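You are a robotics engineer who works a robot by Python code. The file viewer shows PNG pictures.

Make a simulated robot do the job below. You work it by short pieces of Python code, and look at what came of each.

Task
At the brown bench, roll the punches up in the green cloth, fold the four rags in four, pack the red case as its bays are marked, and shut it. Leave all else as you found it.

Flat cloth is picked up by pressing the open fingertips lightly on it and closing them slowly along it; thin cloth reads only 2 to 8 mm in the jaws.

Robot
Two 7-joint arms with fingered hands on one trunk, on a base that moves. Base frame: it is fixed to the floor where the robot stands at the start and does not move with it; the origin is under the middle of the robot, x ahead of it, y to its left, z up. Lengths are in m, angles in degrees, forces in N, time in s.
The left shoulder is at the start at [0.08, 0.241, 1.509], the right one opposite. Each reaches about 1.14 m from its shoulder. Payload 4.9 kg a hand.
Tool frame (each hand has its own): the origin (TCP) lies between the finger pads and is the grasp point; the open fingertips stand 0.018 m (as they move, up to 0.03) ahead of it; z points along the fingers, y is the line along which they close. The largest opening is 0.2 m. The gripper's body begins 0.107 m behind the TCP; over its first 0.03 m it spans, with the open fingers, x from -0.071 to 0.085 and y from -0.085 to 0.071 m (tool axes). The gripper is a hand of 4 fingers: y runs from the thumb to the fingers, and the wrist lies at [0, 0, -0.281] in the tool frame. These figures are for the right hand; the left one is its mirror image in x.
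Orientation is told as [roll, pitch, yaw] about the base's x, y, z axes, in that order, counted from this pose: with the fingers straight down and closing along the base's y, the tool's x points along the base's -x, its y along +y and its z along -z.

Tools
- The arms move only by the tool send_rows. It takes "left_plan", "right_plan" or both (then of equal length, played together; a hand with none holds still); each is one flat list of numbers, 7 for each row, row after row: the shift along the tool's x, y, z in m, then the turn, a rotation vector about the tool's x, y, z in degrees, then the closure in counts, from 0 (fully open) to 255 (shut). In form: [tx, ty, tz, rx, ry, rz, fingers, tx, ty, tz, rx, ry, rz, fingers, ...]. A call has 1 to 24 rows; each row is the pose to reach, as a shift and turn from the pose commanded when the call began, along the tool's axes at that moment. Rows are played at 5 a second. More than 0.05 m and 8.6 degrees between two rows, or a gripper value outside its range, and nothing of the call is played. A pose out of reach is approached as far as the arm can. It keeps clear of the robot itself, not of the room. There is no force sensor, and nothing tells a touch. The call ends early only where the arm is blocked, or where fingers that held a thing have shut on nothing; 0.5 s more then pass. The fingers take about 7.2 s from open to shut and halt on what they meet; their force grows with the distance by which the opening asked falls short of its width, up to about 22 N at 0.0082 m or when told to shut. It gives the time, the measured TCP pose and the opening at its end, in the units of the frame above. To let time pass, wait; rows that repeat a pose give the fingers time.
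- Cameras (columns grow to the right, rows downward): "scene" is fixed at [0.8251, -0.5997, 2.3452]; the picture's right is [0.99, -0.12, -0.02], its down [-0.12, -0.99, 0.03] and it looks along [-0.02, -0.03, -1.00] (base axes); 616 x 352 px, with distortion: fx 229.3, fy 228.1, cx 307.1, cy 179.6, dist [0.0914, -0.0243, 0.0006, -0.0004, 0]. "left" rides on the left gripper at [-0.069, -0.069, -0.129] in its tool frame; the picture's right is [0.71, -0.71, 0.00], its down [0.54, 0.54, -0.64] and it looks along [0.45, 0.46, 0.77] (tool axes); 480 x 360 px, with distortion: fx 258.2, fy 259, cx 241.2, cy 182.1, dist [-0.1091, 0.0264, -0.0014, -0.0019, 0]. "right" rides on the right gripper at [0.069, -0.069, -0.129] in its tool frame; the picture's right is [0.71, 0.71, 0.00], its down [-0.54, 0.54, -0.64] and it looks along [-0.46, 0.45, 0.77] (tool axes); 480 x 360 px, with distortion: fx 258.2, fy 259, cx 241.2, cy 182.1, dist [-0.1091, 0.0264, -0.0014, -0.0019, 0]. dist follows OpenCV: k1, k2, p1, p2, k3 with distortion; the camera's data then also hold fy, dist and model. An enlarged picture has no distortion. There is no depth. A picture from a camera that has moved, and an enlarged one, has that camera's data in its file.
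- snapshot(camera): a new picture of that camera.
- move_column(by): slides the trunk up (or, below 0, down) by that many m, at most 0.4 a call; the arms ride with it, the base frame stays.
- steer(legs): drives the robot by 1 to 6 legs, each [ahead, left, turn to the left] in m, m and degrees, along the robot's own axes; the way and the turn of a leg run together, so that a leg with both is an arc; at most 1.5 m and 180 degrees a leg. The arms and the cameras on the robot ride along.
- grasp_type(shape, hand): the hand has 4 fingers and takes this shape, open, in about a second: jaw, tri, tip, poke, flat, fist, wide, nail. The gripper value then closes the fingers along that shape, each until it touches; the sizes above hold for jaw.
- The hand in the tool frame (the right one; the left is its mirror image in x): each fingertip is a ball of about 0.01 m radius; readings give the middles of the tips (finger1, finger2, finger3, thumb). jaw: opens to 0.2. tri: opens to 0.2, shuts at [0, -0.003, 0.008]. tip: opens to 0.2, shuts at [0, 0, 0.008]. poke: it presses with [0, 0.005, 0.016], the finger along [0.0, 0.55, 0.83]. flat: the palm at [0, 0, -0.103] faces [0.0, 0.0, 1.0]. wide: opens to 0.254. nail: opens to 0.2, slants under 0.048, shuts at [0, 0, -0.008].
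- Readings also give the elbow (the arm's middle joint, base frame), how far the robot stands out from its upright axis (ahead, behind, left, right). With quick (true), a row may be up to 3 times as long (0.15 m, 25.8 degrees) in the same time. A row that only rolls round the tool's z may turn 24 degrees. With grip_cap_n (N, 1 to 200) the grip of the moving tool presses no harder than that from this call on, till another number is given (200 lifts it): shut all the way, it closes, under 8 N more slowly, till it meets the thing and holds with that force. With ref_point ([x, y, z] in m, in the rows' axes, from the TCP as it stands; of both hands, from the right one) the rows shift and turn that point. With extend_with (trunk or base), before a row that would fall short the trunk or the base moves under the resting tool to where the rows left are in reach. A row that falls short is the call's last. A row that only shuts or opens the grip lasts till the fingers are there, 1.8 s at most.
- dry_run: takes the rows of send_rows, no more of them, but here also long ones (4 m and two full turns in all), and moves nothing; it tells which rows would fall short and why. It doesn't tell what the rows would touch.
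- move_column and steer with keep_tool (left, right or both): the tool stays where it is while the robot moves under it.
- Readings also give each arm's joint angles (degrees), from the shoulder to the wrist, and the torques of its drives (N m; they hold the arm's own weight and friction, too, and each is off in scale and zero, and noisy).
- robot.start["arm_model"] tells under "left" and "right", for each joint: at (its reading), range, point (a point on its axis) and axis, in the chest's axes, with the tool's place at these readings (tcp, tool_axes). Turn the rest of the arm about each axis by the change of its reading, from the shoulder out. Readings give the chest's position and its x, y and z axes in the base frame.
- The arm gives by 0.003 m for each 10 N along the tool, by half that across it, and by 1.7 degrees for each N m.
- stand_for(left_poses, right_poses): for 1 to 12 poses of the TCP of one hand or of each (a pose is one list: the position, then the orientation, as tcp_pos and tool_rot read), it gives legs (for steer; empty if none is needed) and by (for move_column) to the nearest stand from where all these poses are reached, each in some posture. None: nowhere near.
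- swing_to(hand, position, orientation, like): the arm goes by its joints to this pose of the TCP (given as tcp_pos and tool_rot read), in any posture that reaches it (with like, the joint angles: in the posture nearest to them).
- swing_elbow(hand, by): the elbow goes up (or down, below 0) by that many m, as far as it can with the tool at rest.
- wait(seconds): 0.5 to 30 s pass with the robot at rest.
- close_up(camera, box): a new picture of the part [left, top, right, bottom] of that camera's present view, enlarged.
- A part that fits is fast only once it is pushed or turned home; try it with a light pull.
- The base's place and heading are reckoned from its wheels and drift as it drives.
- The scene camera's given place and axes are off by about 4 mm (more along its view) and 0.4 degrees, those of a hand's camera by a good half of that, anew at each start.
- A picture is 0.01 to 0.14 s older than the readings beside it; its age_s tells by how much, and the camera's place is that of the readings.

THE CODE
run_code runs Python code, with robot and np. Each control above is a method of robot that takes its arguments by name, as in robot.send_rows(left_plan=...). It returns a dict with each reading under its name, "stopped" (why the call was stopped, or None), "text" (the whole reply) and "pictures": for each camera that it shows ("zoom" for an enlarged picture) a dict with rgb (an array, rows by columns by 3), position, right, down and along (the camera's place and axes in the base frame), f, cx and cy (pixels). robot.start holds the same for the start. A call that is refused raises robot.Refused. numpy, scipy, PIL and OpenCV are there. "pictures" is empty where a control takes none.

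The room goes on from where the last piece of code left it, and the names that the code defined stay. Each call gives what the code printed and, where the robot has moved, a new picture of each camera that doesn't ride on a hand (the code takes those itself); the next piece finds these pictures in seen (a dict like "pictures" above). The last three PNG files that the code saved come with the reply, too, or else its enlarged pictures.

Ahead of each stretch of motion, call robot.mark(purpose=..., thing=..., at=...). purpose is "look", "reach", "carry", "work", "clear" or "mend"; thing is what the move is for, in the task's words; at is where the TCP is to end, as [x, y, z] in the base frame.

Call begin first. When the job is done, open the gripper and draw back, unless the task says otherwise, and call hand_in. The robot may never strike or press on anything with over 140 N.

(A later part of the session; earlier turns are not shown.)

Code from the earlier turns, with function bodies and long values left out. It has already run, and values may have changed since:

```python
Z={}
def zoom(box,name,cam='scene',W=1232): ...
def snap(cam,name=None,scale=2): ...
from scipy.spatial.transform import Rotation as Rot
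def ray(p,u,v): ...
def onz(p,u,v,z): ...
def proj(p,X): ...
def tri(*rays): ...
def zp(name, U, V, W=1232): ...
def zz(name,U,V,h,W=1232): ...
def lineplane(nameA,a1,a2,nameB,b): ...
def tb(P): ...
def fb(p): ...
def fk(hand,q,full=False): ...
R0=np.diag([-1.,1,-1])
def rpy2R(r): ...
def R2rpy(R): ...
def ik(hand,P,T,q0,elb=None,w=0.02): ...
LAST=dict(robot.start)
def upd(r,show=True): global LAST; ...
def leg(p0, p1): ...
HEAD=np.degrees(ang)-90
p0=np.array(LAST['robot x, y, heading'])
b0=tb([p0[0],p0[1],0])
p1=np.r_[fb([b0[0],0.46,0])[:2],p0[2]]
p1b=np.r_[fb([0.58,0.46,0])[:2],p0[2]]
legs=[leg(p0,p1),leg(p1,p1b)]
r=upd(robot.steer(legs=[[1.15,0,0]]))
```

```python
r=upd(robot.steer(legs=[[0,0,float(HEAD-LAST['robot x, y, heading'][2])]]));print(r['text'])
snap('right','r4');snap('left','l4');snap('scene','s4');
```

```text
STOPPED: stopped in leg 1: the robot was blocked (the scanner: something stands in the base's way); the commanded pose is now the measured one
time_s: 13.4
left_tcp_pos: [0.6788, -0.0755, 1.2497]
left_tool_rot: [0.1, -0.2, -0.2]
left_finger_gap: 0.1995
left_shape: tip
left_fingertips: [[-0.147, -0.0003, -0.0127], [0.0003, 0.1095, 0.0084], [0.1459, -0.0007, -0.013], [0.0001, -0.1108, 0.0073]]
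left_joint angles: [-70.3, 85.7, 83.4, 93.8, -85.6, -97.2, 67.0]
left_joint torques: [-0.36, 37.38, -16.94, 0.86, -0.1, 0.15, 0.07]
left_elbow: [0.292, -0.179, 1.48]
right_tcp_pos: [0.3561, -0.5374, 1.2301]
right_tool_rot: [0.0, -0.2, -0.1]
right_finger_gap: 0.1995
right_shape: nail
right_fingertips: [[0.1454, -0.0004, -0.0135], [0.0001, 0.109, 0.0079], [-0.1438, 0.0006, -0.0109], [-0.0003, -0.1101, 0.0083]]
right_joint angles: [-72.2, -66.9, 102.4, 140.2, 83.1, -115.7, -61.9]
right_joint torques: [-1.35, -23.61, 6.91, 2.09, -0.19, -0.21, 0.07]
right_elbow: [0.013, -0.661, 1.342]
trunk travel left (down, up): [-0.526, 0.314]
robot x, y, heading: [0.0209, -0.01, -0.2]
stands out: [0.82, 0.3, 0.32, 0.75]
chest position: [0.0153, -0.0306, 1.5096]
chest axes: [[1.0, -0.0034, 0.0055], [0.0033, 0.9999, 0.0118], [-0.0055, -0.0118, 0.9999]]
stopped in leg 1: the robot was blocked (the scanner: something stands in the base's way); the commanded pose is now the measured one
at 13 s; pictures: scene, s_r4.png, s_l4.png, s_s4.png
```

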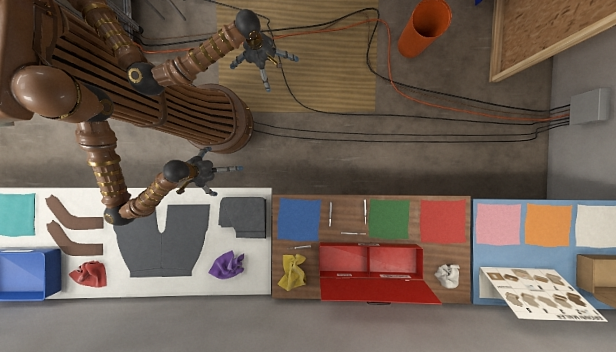

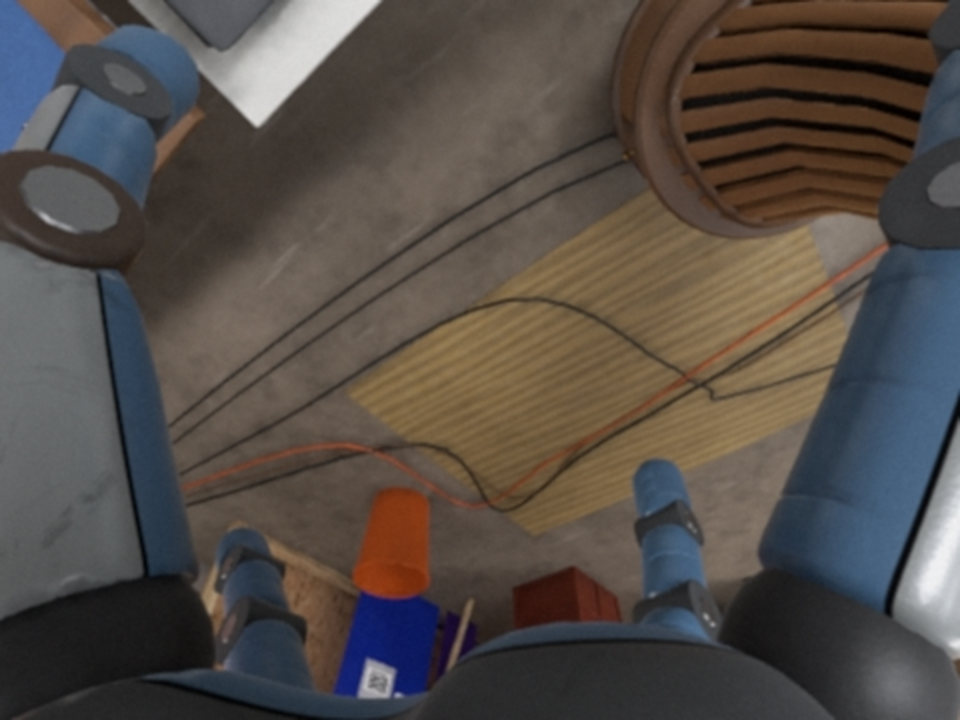

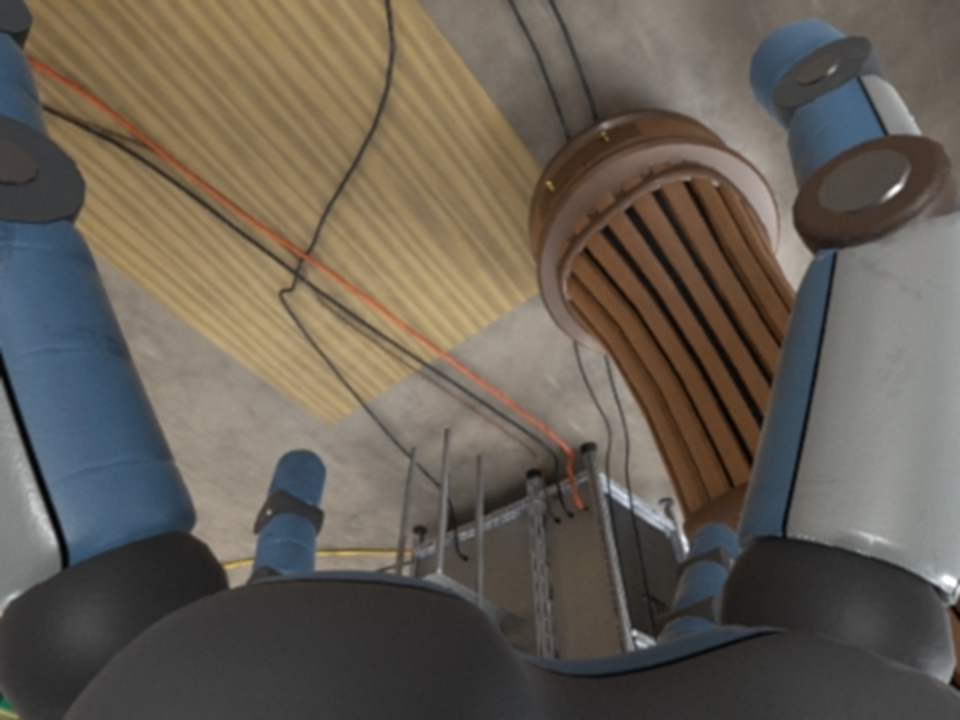

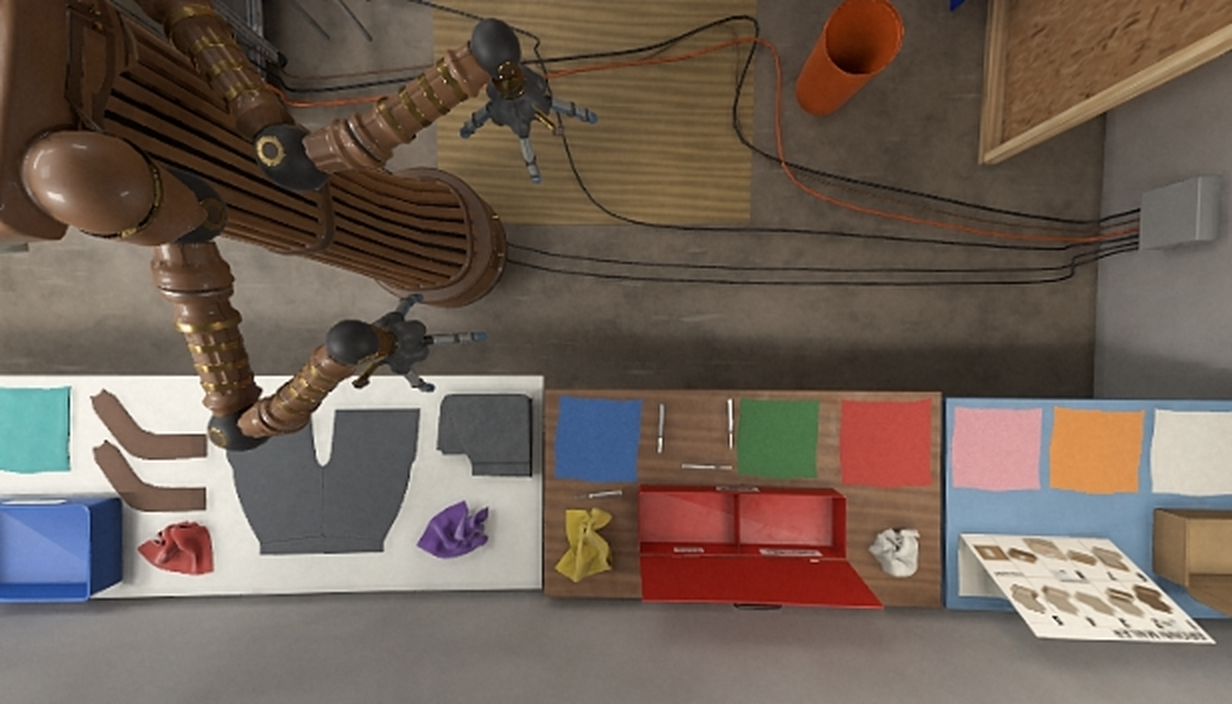

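```python
def chest():
    return np.array(LAST['chest position']),np.array(LAST['chest axes']).T
def rob(p):
    x,y,h=LAST['robot x, y, heading'];h=np.radians(h)
    return np.array([x+np.cos(h)*p[0]-np.sin(h)*p[1],y+np.sin(h)*p[0]+np.cos(h)*p[1],p[2]])
Cp,Ca=chest()
tg={'right':(rob([0.49,-0.20,1.12]),[0,0,0],[37,77,-125,106,65,-61,-10],[0.3,-0.55,-0.15]),
    'left':(rob([0.42,0.40,1.15]),[0,0,180],[37,77,-125,106,65,-61,-10],[0.15,0.62,-0.15])}
LK={}
for h,(P,rp,q0,el) in tg.items():
    for el_ in(el,[el[0],el[1],-0.25],[el[0],el[1],-0.35]):
        q,e,a,pts=ik(h,Ca.T@(P-Cp),Ca.T@rpy2R(rp),np.array(q0,float),np.array(el_),w=0.2)
        print(h,q.round(0),round(e,4),round(a,2),pts[3].round(2))
        LK.setdefault(h,q)
    qa=np.array(LAST[h+'_joint angles'])
    print([fk(h,qa+(LK[h]-qa)*s)[0].round(2).tolist() for s in np.linspace(0,1,7)])
```

```text
right [ 59.  70. -96. 132.  71. -99. -17.] 0.0 0.0 [ 0.34 -0.56 -0.16]
right [  60.   58.  -91.  132.   65. -110.  -22.] 0.0 0.0 [ 0.31 -0.53 -0.23]
right [  60.   53.  -88.  132.   62. -115.  -24.] 0.0 0.01 [ 0.3  -0.52 -0.26]
[[0.35, -0.49, -0.27], [0.27, -0.31, -0.44], [0.33, -0.08, -0.41], [0.42, 0.06, -0.27], [0.47, 0.09, -0.19], [0.5, 0.04, -0.25], [0.49, -0.18, -0.39]]
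left [  92.   71.  -94.  139.   74. -101.  -44.] 0.0 0.0 [ 0.11  0.68 -0.16]
left [  93.   58.  -88.  139.   69. -115.  -49.] 0.0 0.0 [ 0.11  0.64 -0.25]
left [  93.   58.  -88.  139.   69. -115.  -49.] 0.0 0.01 [ 0.11  0.64 -0.25]
[[0.67, -0.03, -0.27], [0.84, 0.24, -0.0], [0.8, 0.4, 0.27], [0.74, 0.37, 0.38], [0.77, 0.32, 0.22], [0.7, 0.38, -0.1], [0.42, 0.42, -0.37]]
at 13 s; pictures: none, as the robot has not moved
```

```python
robot.mark(purpose='reach',thing='punches',at=rob([0.49,-0.20,1.12]).tolist())
try:
    r=upd(robot.swing_to(hand='right',position=rob([0.49,-0.20,1.12]).tolist(),orientation=[0,0,0],like=LK['right'].tolist()));print(r['text'])
except robot.Refused as e:print('refused',e)
```

```text
refused it found no way there; nothing moved
at 13 s; pictures: scene
```

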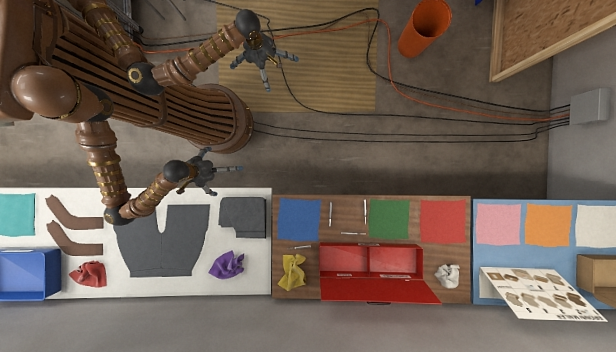

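```python
def swing(h,P,rp,like=None):
    try:
        kw=dict(hand=h,position=[float(x) for x in P],orientation=[float(x) for x in rp])
        if like is not None:kw['like']=[float(x) for x in like]
        r=upd(robot.swing_to(**kw));print(h,r['time_s'],r[h+'_tcp_pos'],r[h+'_tool_rot'],r[h+'_joint angles'],r[h+'_elbow']);return True
    except robot.Refused as e:print('refused',e);return False
robot.mark(purpose='reach',thing='green cloth',at=rob([0.42,0.40,1.15]).tolist())
ok=swing('left',rob([0.42,0.40,1.15]),[0,0,180],LK['left'])
if ok:
    robot.mark(purpose='reach',thing='punches',at=rob([0.49,-0.20,1.12]).tolist())
    swing('right',rob([0.49,-0.20,1.12]),[0,0,0],LK['right'])
```

```text
left 27.0 [0.442, 0.3887, 1.1502] [-0.3, 0.0, 179.8] [92.4, 73.1, -95.7, 136.6, 74.6, -98.5, -46.1] [0.129, 0.656, 1.375]
refused it found no way there; nothing moved
at 27 s; pictures: scene
```

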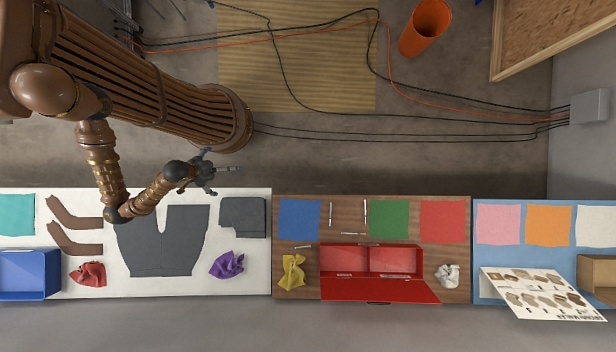

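```python
from scipy.spatial.transform import Slerp
CMD={}
def meas(h):return np.array(LAST[h+'_tcp_pos'],float),rpy2R(LAST[h+'_tool_rot'])
def resync(h=None):
    for k in([h] if h else['left','right']):
        P,R=meas(k);CMD[k]=[P,R,CMD.get(k,[0,0,0])[2]]
resync()
def rows_from(h,poses):
    P0,R0_,_=CMD[h];out=[]
    for P,R,g in poses:
        out+=list(R0_.T@(P-P0))+list(Rot.from_matrix(R0_.T@R).as_rotvec(degrees=True))+[float(np.clip(g,0,255))]
    return [float(x) for x in out]
def line(a,b,n):
    sl=Slerp([0,1],Rot.from_matrix([a[1],b[1]]))
    return [[a[0]+(b[0]-a[0])*s,sl(s).as_matrix(),a[2]+(b[2]-a[2])*s] for s in np.arange(1,n+1)/n]
def nsteps(a,b,v=0.045,w=8.0):
    return max(1,int(np.ceil(max(np.linalg.norm(b[0]-a[0])/v,np.degrees(Rot.from_matrix(a[1].T@b[1]).magnitude())/w)-1e-9)))
def dry(**plans):
    r=robot.dry_run(**{h+'_plan':rows_from(h,p) for h,p in plans.items()});print(r['text']);return r
tgt=[rob([0.49,-0.20,1.12]),rpy2R([0,0,0]),0]
dry(right=line(CMD['right'],tgt,nsteps(CMD['right'],tgt)));
Cp,Ca=chest()
qa=np.array(LAST['right_joint angles']);res=[]
Pa=fk('right',qa)[0]
for P in([0.49,-0.2,1.12],[0.6,-0.2,1.08],[0.6,-0.1,1.05],[0.7,-0.2,1.05],[0.55,-0.3,1.05],[0.7,-0.3,1.1]):
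  for el in([0.3,-0.55,-0.15],[0.3,-0.45,-0.35]):
    q,e,a,pts=ik('right',Ca.T@(rob(P)-Cp),Ca.T@R0,LK['right'],np.array(el),w=0.2)
    T=np.array([fk('right',qa+(q-qa)*s)[0] for s in np.linspace(0,1,21)]);d=T[-1]-Pa;s=np.clip((T-Pa)@d/(d@d),0,1)
    print(P,q.round(0),np.linalg.norm(T-Pa-s[:,None]*d,axis=1).max().round(2),(min(Pa[2],T[-1,2])-T[:,2].min()).round(2))
```

```text
right hand would fall short: row 7, 8, 9 (row 7: joint 1, 6 at its end (1 is at the shoulder); short by 0.01 m and 0.0 degrees; another posture of the arm reaches the last pose; with extend_with the robot looks for a place from which the rows are in reach)
right fingertips at the last pose, as now bent (base frame): [[0.365, -0.21, 1.132], [0.511, -0.101, 1.111], [0.655, -0.21, 1.13], [0.511, -0.32, 1.111]]
[0.49, -0.2, 1.12] [  60.   69.  -96.  132.   70. -100.  -18.] 0.34 0.06
[0.49, -0.2, 1.12] [  60.   53.  -88.  132.   62. -115.  -25.] 0.25 0.07
[0.6, -0.2, 1.08] [ 52.  68. -94. 114.  68. -95. -29.] 0.38 0.04
[0.6, -0.2, 1.08] [  51.   46.  -77.  114.   51. -115.  -41.] 0.3 0.07
[0.6, -0.1, 1.05] [ 41.  66. -95. 109.  66. -93. -21.] 0.36 0.02
[0.6, -0.1, 1.05] [  39.   44.  -76.  109.   47. -113.  -34.] 0.28 0.06
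[0.7, -0.2, 1.05] [ 44.  68. -91.  94.  68. -91. -39.] 0.42 0.03
[0.7, -0.2, 1.05] [  38.   46.  -65.   94.   45. -111.  -53.] 0.34 0.08
[0.55, -0.3, 1.05] [  68.   70. -102.  119.   67.  -89.  -36.] 0.44 0.0
[0.55, -0.3, 1.05] [  70.   42.  -84.  119.   48. -115.  -53.] 0.3 0.04
[0.7, -0.3, 1.1] [ 53.  69. -86.  96.  70. -96. -48.] 0.42 0.08
[0.7, -0.3, 1.1] [  46.   49.  -62.   96.   48. -115.  -60.] 0.37 0.12
at 27 s; pictures: scene
```

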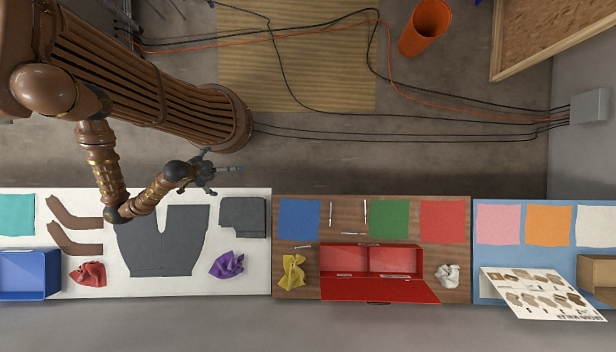

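```python
cands=[]
for P in([0.49,-0.2,1.07],[0.49,-0.15,1.03],[0.49,-0.1,1.0],[0.45,-0.1,0.97]):
  for el in([0.3,-0.55,-0.15],[0.3,-0.45,-0.32]):
    q,e,a,pts=ik('right',Ca.T@(rob(P)-Cp),Ca.T@R0,LK['right'],np.array(el),w=0.2)
    T=np.array([fk('right',qa+(q-qa)*s)[0] for s in np.linspace(0,1,21)]);d=T[-1]-Pa;s=np.clip((T-Pa)@d/(d@d),0,1)
    print(P,q.round(0),np.linalg.norm(T-Pa-s[:,None]*d,axis=1).max().round(2),(min(Pa[2],T[-1,2])-T[:,2].min()).round(2))
    cands.append((P,q))
for P,q in cands:
    robot.mark(purpose='reach',thing='punches',at=rob(P).tolist())
    if swing('right',rob(P),[0,0,0],q):break
resync()
```

```text
[0.49, -0.2, 1.07] [  60.   69. -103.  130.   66.  -94.  -19.] 0.39 0.01
[0.49, -0.2, 1.07] [  64.   46.  -92.  130.   53. -115.  -32.] 0.25 0.04
[0.49, -0.15, 1.03] [  53.   67. -107.  126.   62.  -91.  -14.] 0.4 0.0
[0.49, -0.15, 1.03] [  59.   45.  -97.  126.   49. -111.  -28.] 0.26 0.01
[0.49, -0.1, 1.0] [  46.   65. -108.  122.   59.  -89.  -10.] 0.39 0.0
[0.49, -0.1, 1.0] [  52.   45.  -99.  122.   47. -106.  -23.] 0.27 0.0
[0.45, -0.1, 0.97] [  48.   64. -115.  125.   55.  -87.   -6.] 0.42 0.0
[0.45, -0.1, 0.97] [  56.   46. -108.  125.   45. -102.  -19.] 0.3 0.0
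right 38.2 [0.5102, -0.2119, 1.0697] [0.1, -0.3, -0.2] [58.4, 67.6, -102.4, 129.0, 64.9, -95.3, -18.0] [0.351, -0.583, 1.33]
at 38 s; pictures: scene
```

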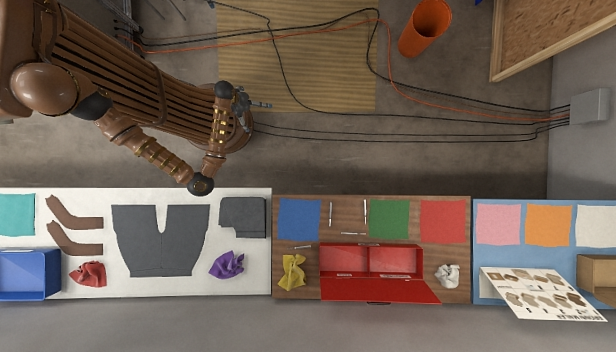

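```python
p0=np.array(LAST['robot x, y, heading']);p1=np.r_[fb([0.20,0.60,0])[:2],p0[2]];p2=np.r_[fb([0.58,0.39,0])[:2],HEAD]
legs=[leg(p0,p1),leg(p1,p2)];print(legs,p2)
robot.mark(purpose='reach',thing='punches at the brown bench',at=fb([0.38,-0.10,1.07]).tolist())
r=upd(robot.steer(legs=legs));print(r['text']);resync()
```

```text
[[0.810910349217782, -0.1308950663034967, 0.0], [0.4781657215881723, 0.10820093341781456, -96.64644683023668]] [  1.1836  -0.3975 -96.8464]
STOPPED: stopped in leg 1: the robot was blocked (the scanner: something stands in the base's way); the commanded pose is now the measured one
time_s: 40.3
left_tcp_pos: [0.4433, 0.3884, 1.15]
left_tool_rot: [-0.3, 0.0, 179.8]
left_finger_gap: 0.1995
left_shape: tip
left_fingertips: [[-0.147, -0.0003, -0.0127], [0.0003, 0.1095, 0.0084], [0.1459, -0.0007, -0.013], [0.0001, -0.1108, 0.0073]]
left_joint angles: [92.4, 73.1, -95.7, 136.9, 74.6, -98.6, -45.8]
left_joint torques: [-1.29, 26.7, 13.02, 5.48, -0.07, 0.12, -0.02]
left_elbow: [0.13, 0.656, 1.375]
right_tcp_pos: [0.5111, -0.2119, 1.0697]
right_tool_rot: [0.1, -0.3, -0.2]
right_finger_gap: 0.1995
right_shape: nail
right_fingertips: [[0.1454, -0.0004, -0.0135], [0.0001, 0.109, 0.0079], [-0.1438, 0.0006, -0.0109], [-0.0003, -0.1101, 0.0083]]
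right_joint angles: [58.4, 67.6, -102.4, 129.0, 64.9, -95.3, -18.0]
right_joint torques: [-1.49, 21.13, 8.1, 4.3, -0.17, -0.28, 0.06]
right_elbow: [0.352, -0.583, 1.33]
trunk travel left (down, up): [-0.527, 0.313]
robot x, y, heading: [0.024, -0.0122, 0.0]
stands out: [0.65, 0.3, 0.75, 0.66]
chest position: [0.0169, -0.0241, 1.5098]
chest axes: [[1.0, -0.0033, 0.0051], [0.0033, 1.0, 0.0075], [-0.0052, -0.0075, 1.0]]
stopped in leg 1: the robot was blocked (the scanner: something stands in the base's way); the commanded pose is now the measured one
at 40 s; pictures: scene
```

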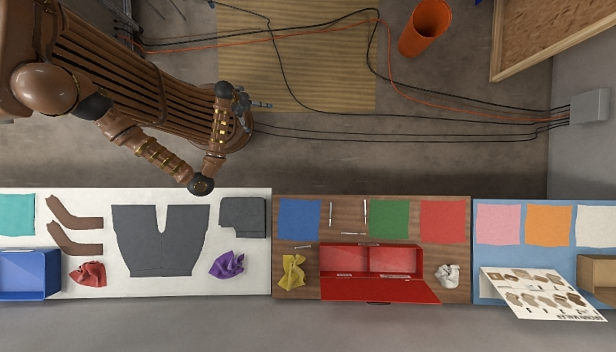

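```python
snap('right','r5');snap('left','l5');zoom([150,50,290,170],'base5');
```

```text
base5 {'f': 687.3, 'cx': 560.0, 'cy': 380.9} (353, 616, 3)
at 40 s; pictures: s_r5.png, s_l5.png, z_base5.png
```

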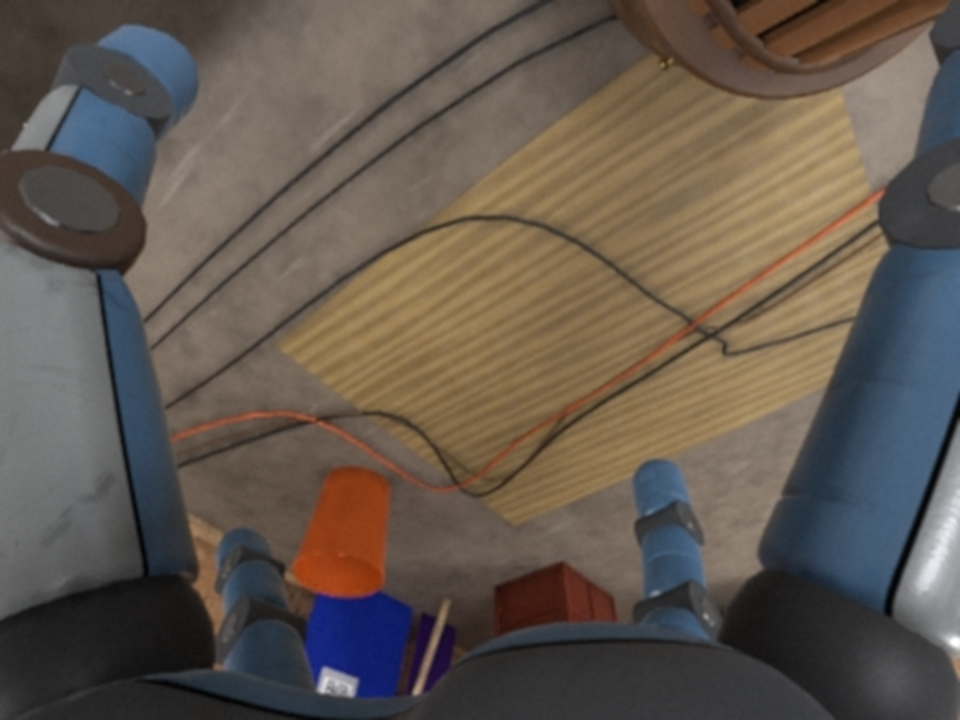

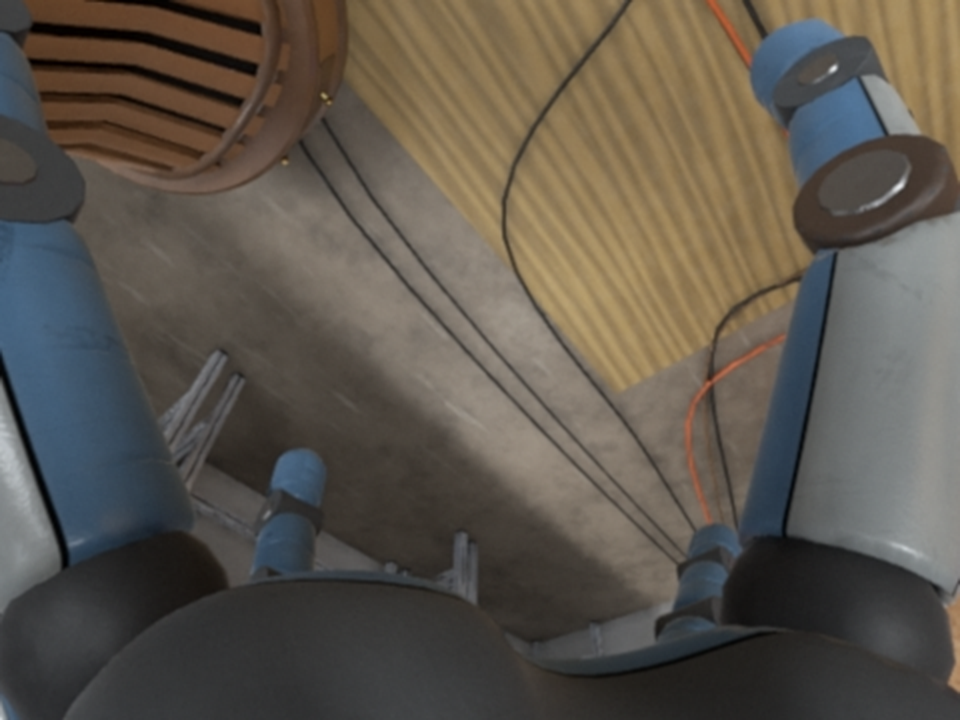

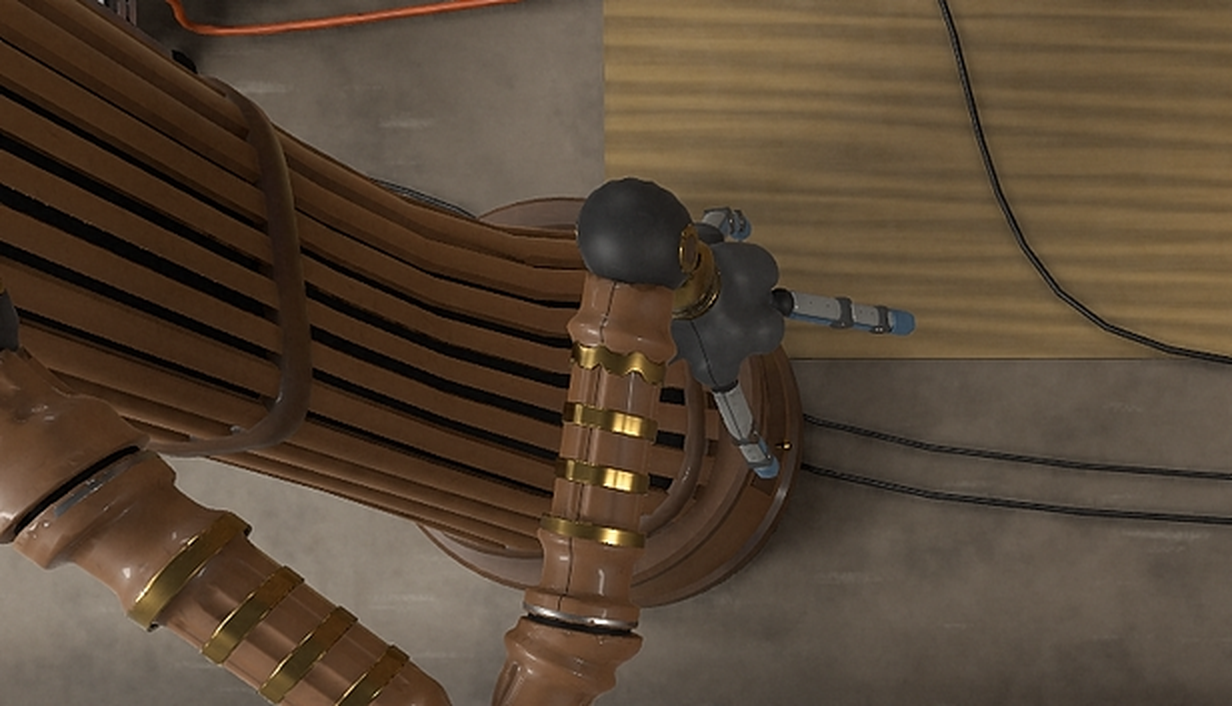

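```python
robot.mark(purpose='mend',thing='way to the brown bench',at=rob([0.39,-0.20,1.07]).tolist())
r=upd(robot.steer(legs=[[-0.10,0,0]]));print(r['time_s'],r['robot x, y, heading'],r['right_tcp_pos']);resync()
```

```text
STOPPED: stopped in leg 1: the robot was blocked (the scanner: something stands in the base's way); the commanded pose is now the measured one
43.4 [0.0055, -0.0127, -0.0] [0.4925, -0.2117, 1.0697]
at 43 s; pictures: scene
```

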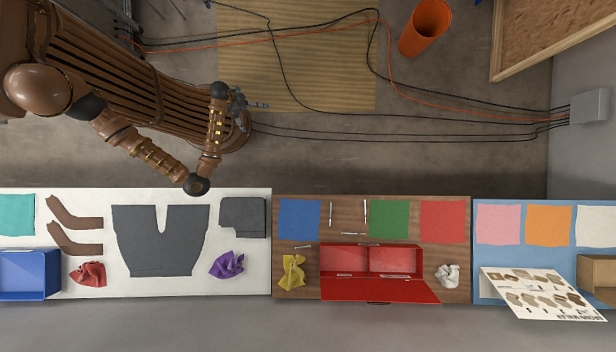

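```python
a=np.radians(233)
r=upd(robot.steer(legs=[[0.15*np.cos(a),0.15*np.sin(a),0]]));print(r['time_s'],r['robot x, y, heading'],r['right_tcp_pos']);resync()
```

```text
STOPPED: stopped in leg 1: the robot was blocked (the scanner: something stands in the base's way); the commanded pose is now the measured one
45.1 [0.0055, -0.0127, -0.0] [0.4925, -0.2117, 1.0697]
at 45 s; pictures: scene
```

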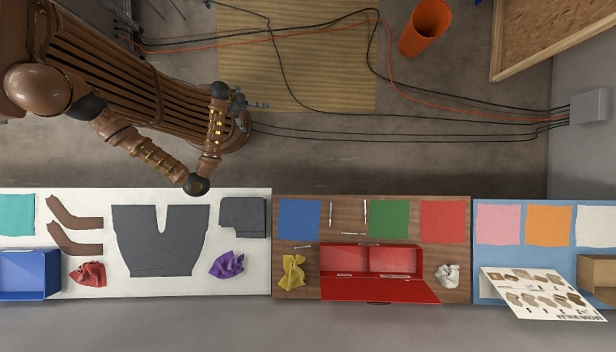

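```python
robot.mark(purpose='mend',thing='way to the brown bench',at=[0.4925,-0.2117,0.87])
r=upd(robot.move_column(by=-0.2));print(r['text']);resync()
zoom([0,0,200,150],'top');
```

```text
time_s: 47.8
left_tcp_pos: [0.4241, 0.3893, 0.9505]
left_tool_rot: [-0.3, -0.1, 179.8]
left_finger_gap: 0.1995
left_shape: tip
left_fingertips: [[-0.147, -0.0003, -0.0127], [0.0003, 0.1095, 0.0084], [0.1459, -0.0007, -0.013], [0.0001, -0.1108, 0.0073]]
left_joint angles: [92.5, 73.2, -95.6, 137.3, 74.9, -98.7, -45.6]
left_joint torques: [-0.92, 27.21, 13.28, 4.71, -0.36, 0.03, 0.03]
left_elbow: [0.11, 0.656, 1.174]
right_tcp_pos: [0.4925, -0.2117, 0.87]
right_tool_rot: [0.1, -0.3, -0.2]
right_finger_gap: 0.1995
right_shape: nail
right_fingertips: [[0.1454, -0.0004, -0.0135], [0.0001, 0.109, 0.0079], [-0.1438, 0.0006, -0.0109], [-0.0003, -0.1101, 0.0083]]
right_joint angles: [58.6, 67.7, -102.3, 129.4, 65.1, -95.4, -17.9]
right_joint torques: [-0.71, 22.01, 8.28, 4.32, -0.2, -0.17, 0.0]
right_elbow: [0.333, -0.584, 1.13]
trunk travel left (down, up): [-0.327, 0.513]
robot x, y, heading: [0.0055, -0.0127, -0.0]
stands out: [0.65, 0.3, 0.75, 0.66]
chest position: [-0.0002, -0.0224, 1.3085]
chest axes: [[1.0, -0.003, 0.0048], [0.0029, 1.0, 0.0074], [-0.0048, -0.0074, 1.0]]
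top {'f': 563.3, 'cx': 742.9, 'cy': 420.8} (353, 616, 3)
at 48 s; pictures: scene, z_top.png
```

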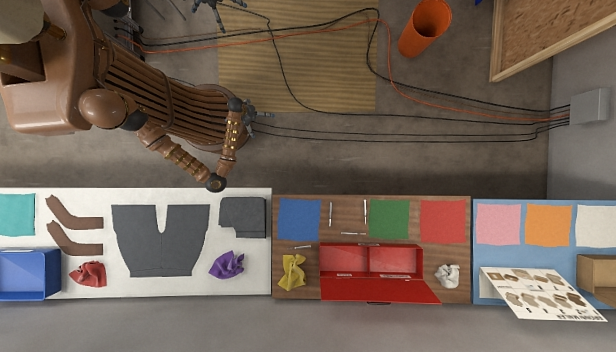

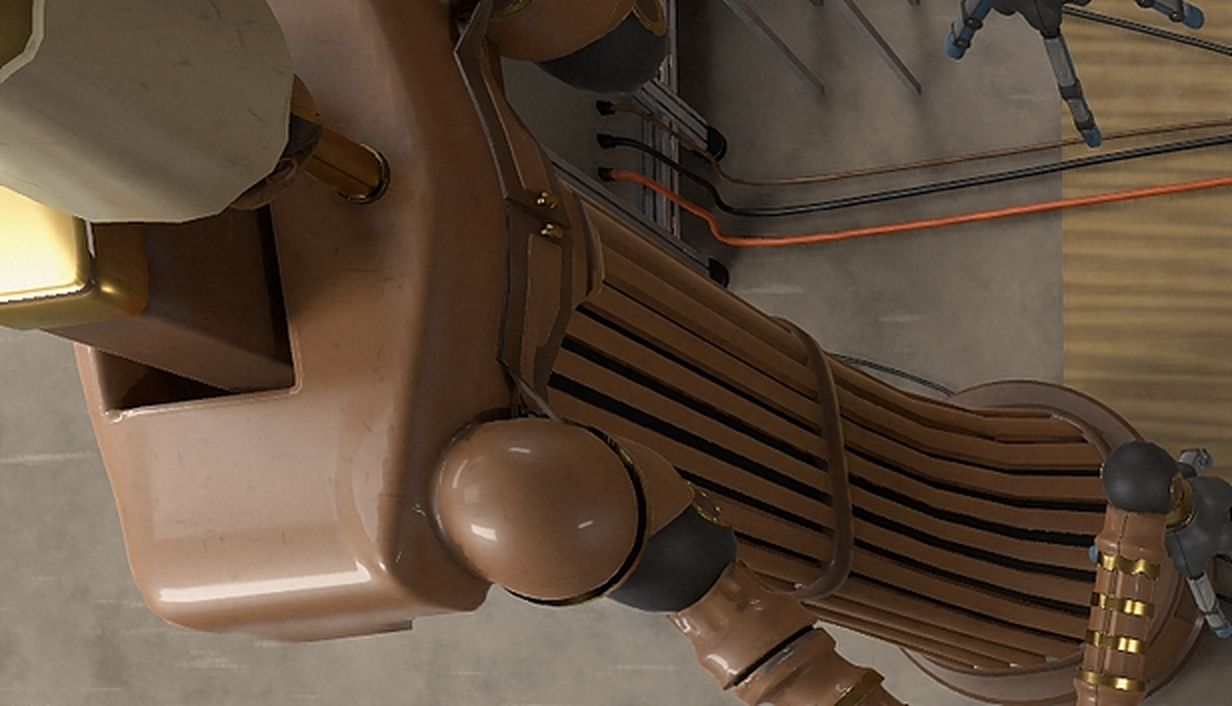

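```python
p0=np.array(LAST['robot x, y, heading']);p1=np.r_[fb([0.20,0.60,0])[:2],p0[2]]
robot.mark(purpose='reach',thing='brown bench',at=(rob([0.49,-0.2,0.87])+np.r_[p1[:2]-p0[:2],0]).tolist())
r=upd(robot.steer(legs=[leg(p0,p1)]));print(r['time_s'],r['robot x, y, heading'],r['right_tcp_pos']);resync()
```

```text
STOPPED: stopped in leg 1: the robot was blocked (the scanner: something stands in the base's way); the commanded pose is now the measured one
50.6 [0.0335, -0.0175, -0.3] [0.5206, -0.2156, 0.8699]
at 51 s; pictures: scene
```

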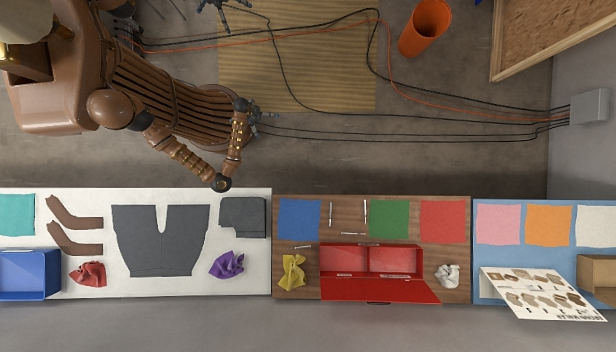

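```python
a=np.radians(-37)
r=upd(robot.steer(legs=[[0.33*np.cos(a),0.33*np.sin(a),0]]));print(r['time_s'],r['robot x, y, heading'],r['right_tcp_pos']);resync()
```

```text
STOPPED: stopped in leg 1: the robot was blocked (the scanner: something stands in the base's way); the commanded pose is now the measured one
54.4 [0.0856, -0.0549, -0.2] [0.5698, -0.2528, 0.8698]
at 54 s; pictures: scene
```

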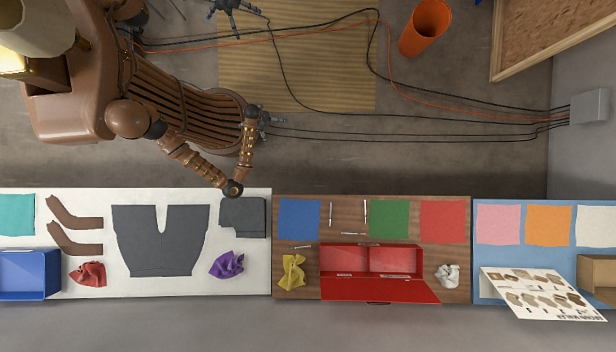

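```python
s0=Z['scene0']
print('A/B front',[tb(zz('fl',*q,0.005)).round(3)[:2].tolist() for q in[(514,275),(570,290),(630,302),(700,312),(800,322),(1000,335),(1230,346)]])
print([tb(zz('fl',*q,0.005)).round(3)[:2].tolist() for q in[(514,320),(570,334),(630,346),(700,357),(800,367),(1000,376),(1230,383)]])
print('rear',[tb(zz('base5',*q,0.005)).round(3)[:2].tolist() for q in[(380,181),(430,195),(475,216)]],[tb(zz('top',*q,0.005)).round(3)[:2].tolist() for q in[(835,357),(900,371),(950,394)]])
x,y,_=LAST['robot x, y, heading'];print('base',tb([x,y,0]))
zoom([150,60,290,170],'b6');snap('left','l6');snap('right','r6');
```

```text
A/B front [[-0.339, 0.658], [-0.235, 0.63], [-0.124, 0.608], [0.006, 0.589], [0.19, 0.571], [0.559, 0.546], [0.981, 0.526]]
[[-0.339, 0.575], [-0.235, 0.549], [-0.124, 0.527], [0.006, 0.507], [0.191, 0.488], [0.559, 0.471], [0.981, 0.458]]
rear [[-1.046, 1.052], [-0.961, 1.028], [-0.884, 0.993]] [[-1.138, 1.07], [-1.003, 1.041], [-0.899, 0.994]]
base [-0.551   0.5993  0.    ]
b6 {'f': 747.3, 'cx': 582.1, 'cy': 383.4} (353, 616, 3)
at 54 s; pictures: z_b6.png, s_l6.png, s_r6.png
```

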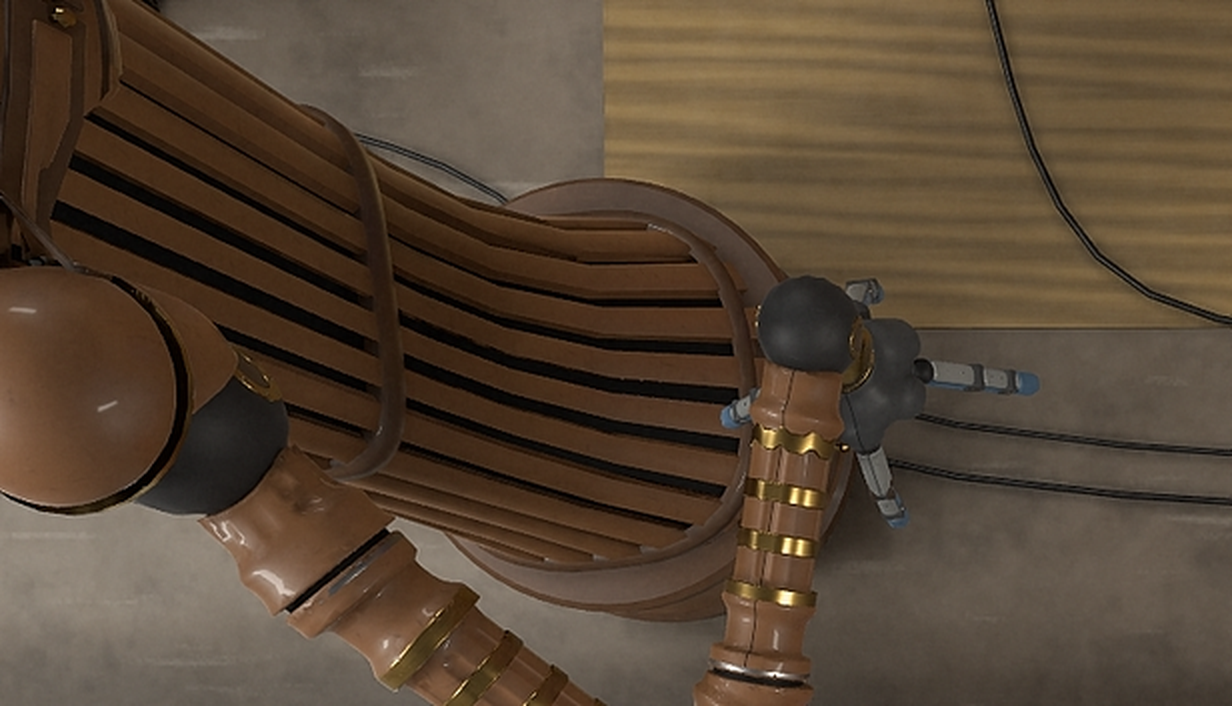

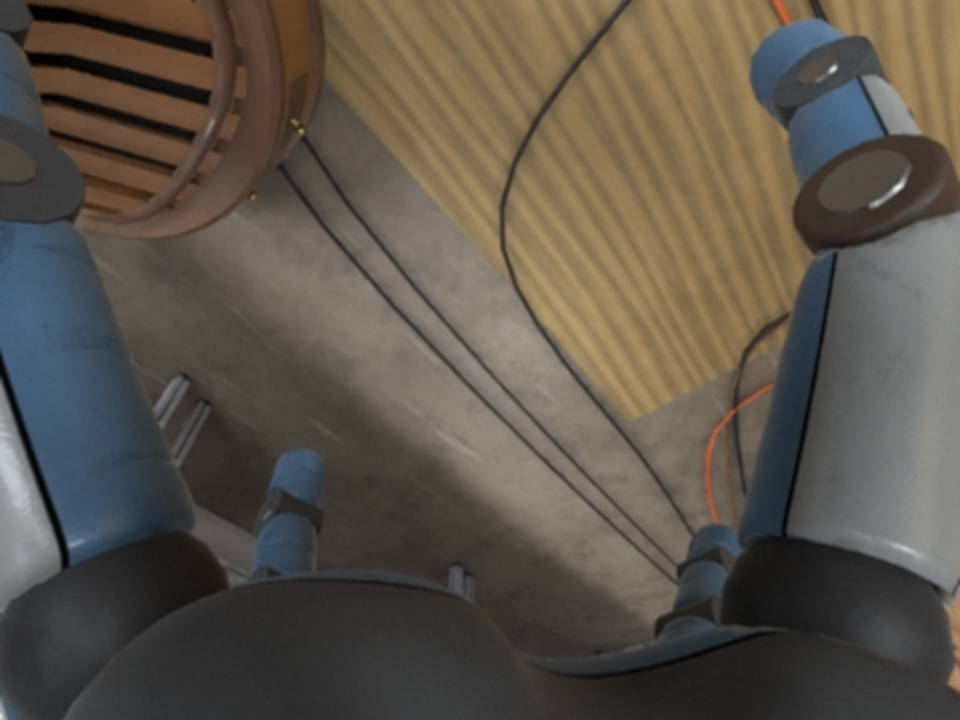

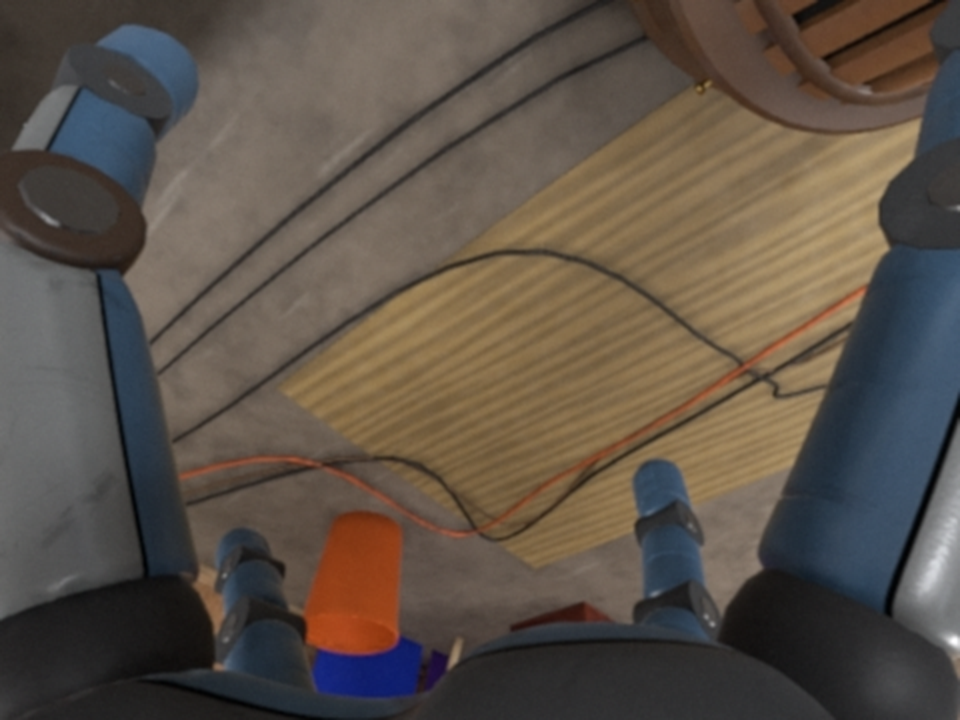

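```python
a=np.radians(-20)
r=upd(robot.steer(legs=[[0.30*np.cos(a),0.30*np.sin(a),0]]));print(r['time_s'],r['robot x, y, heading'],r['right_tcp_pos']);resync()
```

```text
STOPPED: stopped in leg 1: the robot was blocked (the scanner: something stands in the base's way); the commanded pose is now the measured one
57.1 [0.0916, -0.0554, 0.1] [0.5792, -0.2554, 0.8692]
at 57 s; pictures: scene
```

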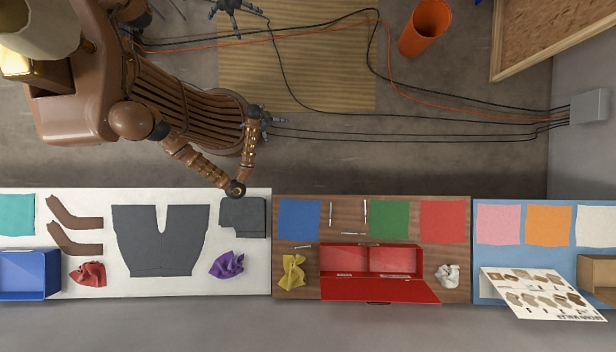

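```python
LOG=[]
def go(a,d,turn=0):
    t0=LAST['time_s'];p0=np.array(LAST['right_tcp_pos']);a=np.radians(a)
    r=robot.steer(legs=[[float(d*np.cos(a)),float(d*np.sin(a)),float(turn)]]);upd({**r,'stopped':None});resync()
    x,y,h=r['robot x, y, heading']
    print('stop' if r['stopped'] else 'DONE','scanner' in (r['stopped'] or ''),round(r['time_s']-t0,1),r['robot x, y, heading'],tb([x,y,0])[:2].round(3),(np.array(r['right_tcp_pos'])-p0).round(4));LOG.append(r['robot x, y, heading'])
    return r
go(-50,0.22);
```

```text
stop True 3.1 [0.1142, -0.0824, -0.2] [-0.519  0.575] [ 0.0217 -0.0245  0.0011]
at 60 s; pictures: scene
```

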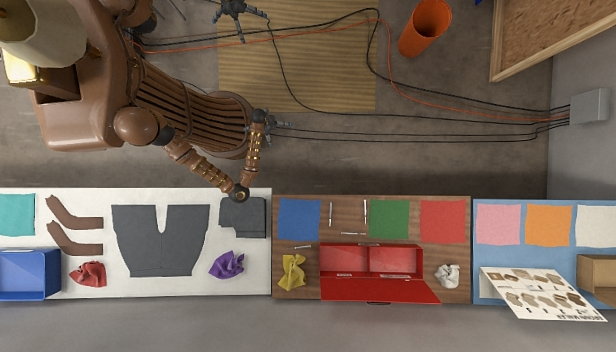

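```python
z=0
for i in range(4):
    p0=np.array(LAST['right_tcp_pos']);r=go(-12,0.6)
    if not r['stopped']:break
    z=z+1 if np.linalg.norm(np.array(LAST['right_tcp_pos'])-p0)<0.003 else 0
    if z>=2:break
```

```text
stop True 3.0 [0.1257, -0.0829, 0.0] [-0.508  0.576] [ 0.013  -0.0021 -0.0001]
stop True 2.6 [0.1361, -0.0894, 0.3] [-0.497  0.571] [ 0.0042 -0.0004  0.001 ]
stop True 2.6 [0.1333, -0.09, 0.2] [-0.499  0.57 ] [ 0.0038 -0.0007  0.0009]
stop True 2.6 [0.1373, -0.0916, 0.5] [-0.495  0.569] [ 0.0053 -0.0007  0.001 ]
at 71 s; pictures: scene
```

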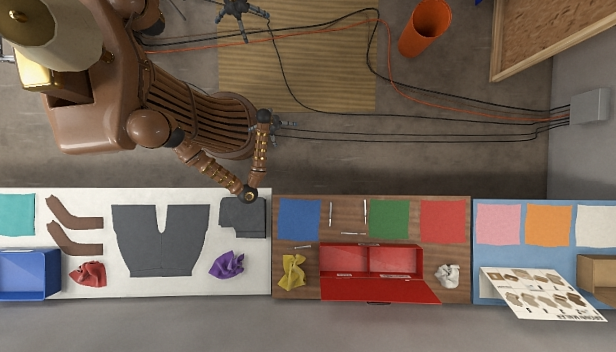

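```python
robot.mark(purpose='mend',thing='way to the brown bench',at=(np.array(LAST['right_tcp_pos'])+[0,0,.2]).tolist())
r=upd(robot.move_column(by=0.2));resync()
zoom([160,60,260,120],'b7');
print(LAST['right_tcp_pos'],tb(LAST['right_tcp_pos']))
for P in([0.377,-0.10,1.07],[0.6,-0.10,1.07]):
    dry(right=[[fb(P),rpy2R([0,0,-7]),0]])
print(robot.stand_for(right_poses=[list(map(float,fb([0.377,-0.10,0.88])))+[0,0,HEAD]])['text'])
```

```text
b7 {'f': 1361.0, 'cx': 865.3, 'cy': 696.4} (353, 616, 3)
[0.6275, -0.2842, 1.0717] [0.0144 0.4362 1.0717]
right hand would fall short: row 1 (row 1: the arm is stretched; short by 0.028 m and 0.0 degrees; no clear posture reaches the last pose from here; it does with the base 0.071 m ahead and -0.071 to the left; it does with the tool turned by [-4.0, -30.0, 0.0] degrees about the base axes; with extend_with the robot looks for a place from which the rows are in reach)
right fingertips at the last pose, as now bent (base frame): [[0.775, -0.842, 1.086], [0.934, -0.752, 1.065], [1.063, -0.878, 1.084], [0.906, -0.97, 1.065]]
right hand would fall short: row 1 (row 1: the arm is stretched; short by 0.24 m and 2.0 degrees; no clear posture reaches the last pose from here; it does with the base 0.212 m ahead and -0.212 to the left; with extend_with the robot looks for a place from which the rows are in reach)
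right fingertips at the last pose, as now bent (base frame): [[0.996, -0.869, 1.086], [1.155, -0.779, 1.066], [1.284, -0.905, 1.085], [1.128, -0.997, 1.066]]
legs: [[0.15, -0.3, 0.0]]
by: 0.0
at 74 s; pictures: scene, z_b7.png
```

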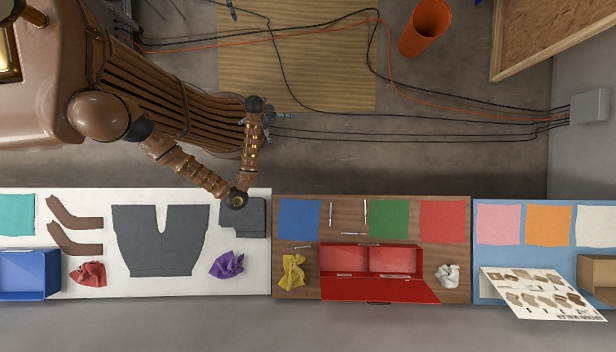

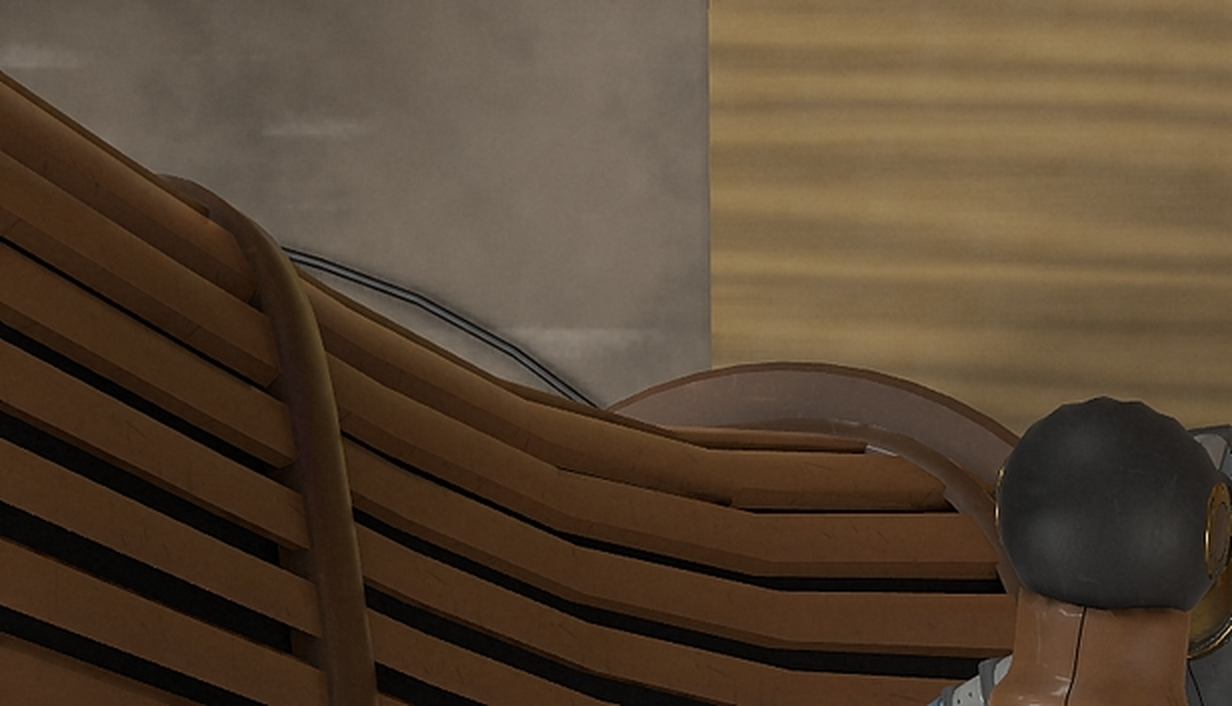

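```python
robot.mark(purpose='mend',thing='way to the brown bench',at=LAST['right_tcp_pos'])
t0=LAST['time_s']
r=upd(robot.steer(legs=[[-0.06,-0.17,0]],keep_tool='right'));resync()
x,y,h=r['robot x, y, heading'];print(r['time_s']-t0,x,y,h,tb([x,y,0]),r['right_tcp_pos'],r['left_tcp_pos'])
```

```text
STOPPED: stopped in leg 1: the robot was blocked (the scanner: something stands in the base's way); the commanded pose is now the measured one
2.299999999999997 0.1385 -0.0968 0.4 [-0.4935  0.564   0.    ] [0.6275, -0.2803, 1.074] [0.5409, 0.3182, 1.1527]
at 76 s; pictures: scene
```

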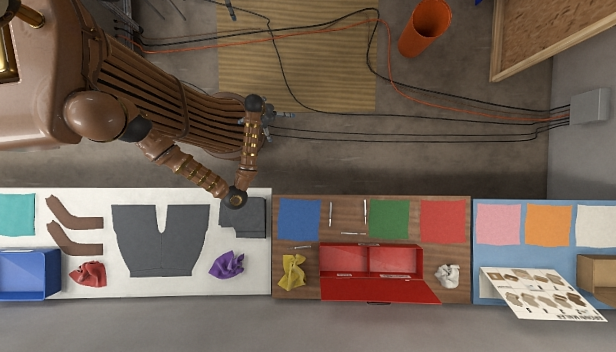

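```python
def cpos():return np.array(LAST['chest position'][:2])
def chead():a=LAST['chest axes'][0];return np.degrees(np.arctan2(a[1],a[0]))
def go(a,d,turn=0,**kw):
    t0=LAST['time_s'];p0=cpos();a=np.radians(a)
    r=robot.steer(legs=[[float(d*np.cos(a)),float(d*np.sin(a)),float(turn)]],**kw);upd({**r,'stopped':None});resync()
    x,y,h=r['robot x, y, heading'];c=cpos();dd=c-p0
    print('DONE' if not r['stopped'] else ('scan' if 'scanner' in r['stopped'] else r['stopped']),round(r['time_s']-t0,1),'bench',tb([x,y,0])[:2].round(3),'chest',c,'head %.2f'%chead(),'d',dd.round(4),'n %.4f'%((c-[-0.002,-0.009])@[.58,.81]));LOG.append((c,chead()))
    return r
print(cpos(),chead())
robot.mark(purpose='mend',thing='way to the brown bench',at=fb([0.2,0.3,1.07]).tolist())
for i in range(4):
    r=go(-48,0.2)
    if not r['stopped'] or 'scanner' not in r['stopped']:break
```

```text
[ 0.1364 -0.116 ] 0.7391484677193912
scan 3.1 bench [-0.484  0.558] chest [ 0.1416 -0.1185] head 1.28 d [ 0.0052 -0.0025] n -0.0054
scan 3.2 bench [-0.474  0.552] chest [ 0.1517 -0.1237] head 1.66 d [ 0.0101 -0.0052] n -0.0038
scan 3.1 bench [-0.459  0.547] chest [ 0.161  -0.1337] head 1.99 d [ 0.0093 -0.01  ] n -0.0065
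scan 3.3 bench [-0.445  0.538] chest [ 0.1742 -0.143 ] head 2.50 d [ 0.0132 -0.0093] n -0.0063
at 89 s; pictures: scene
```

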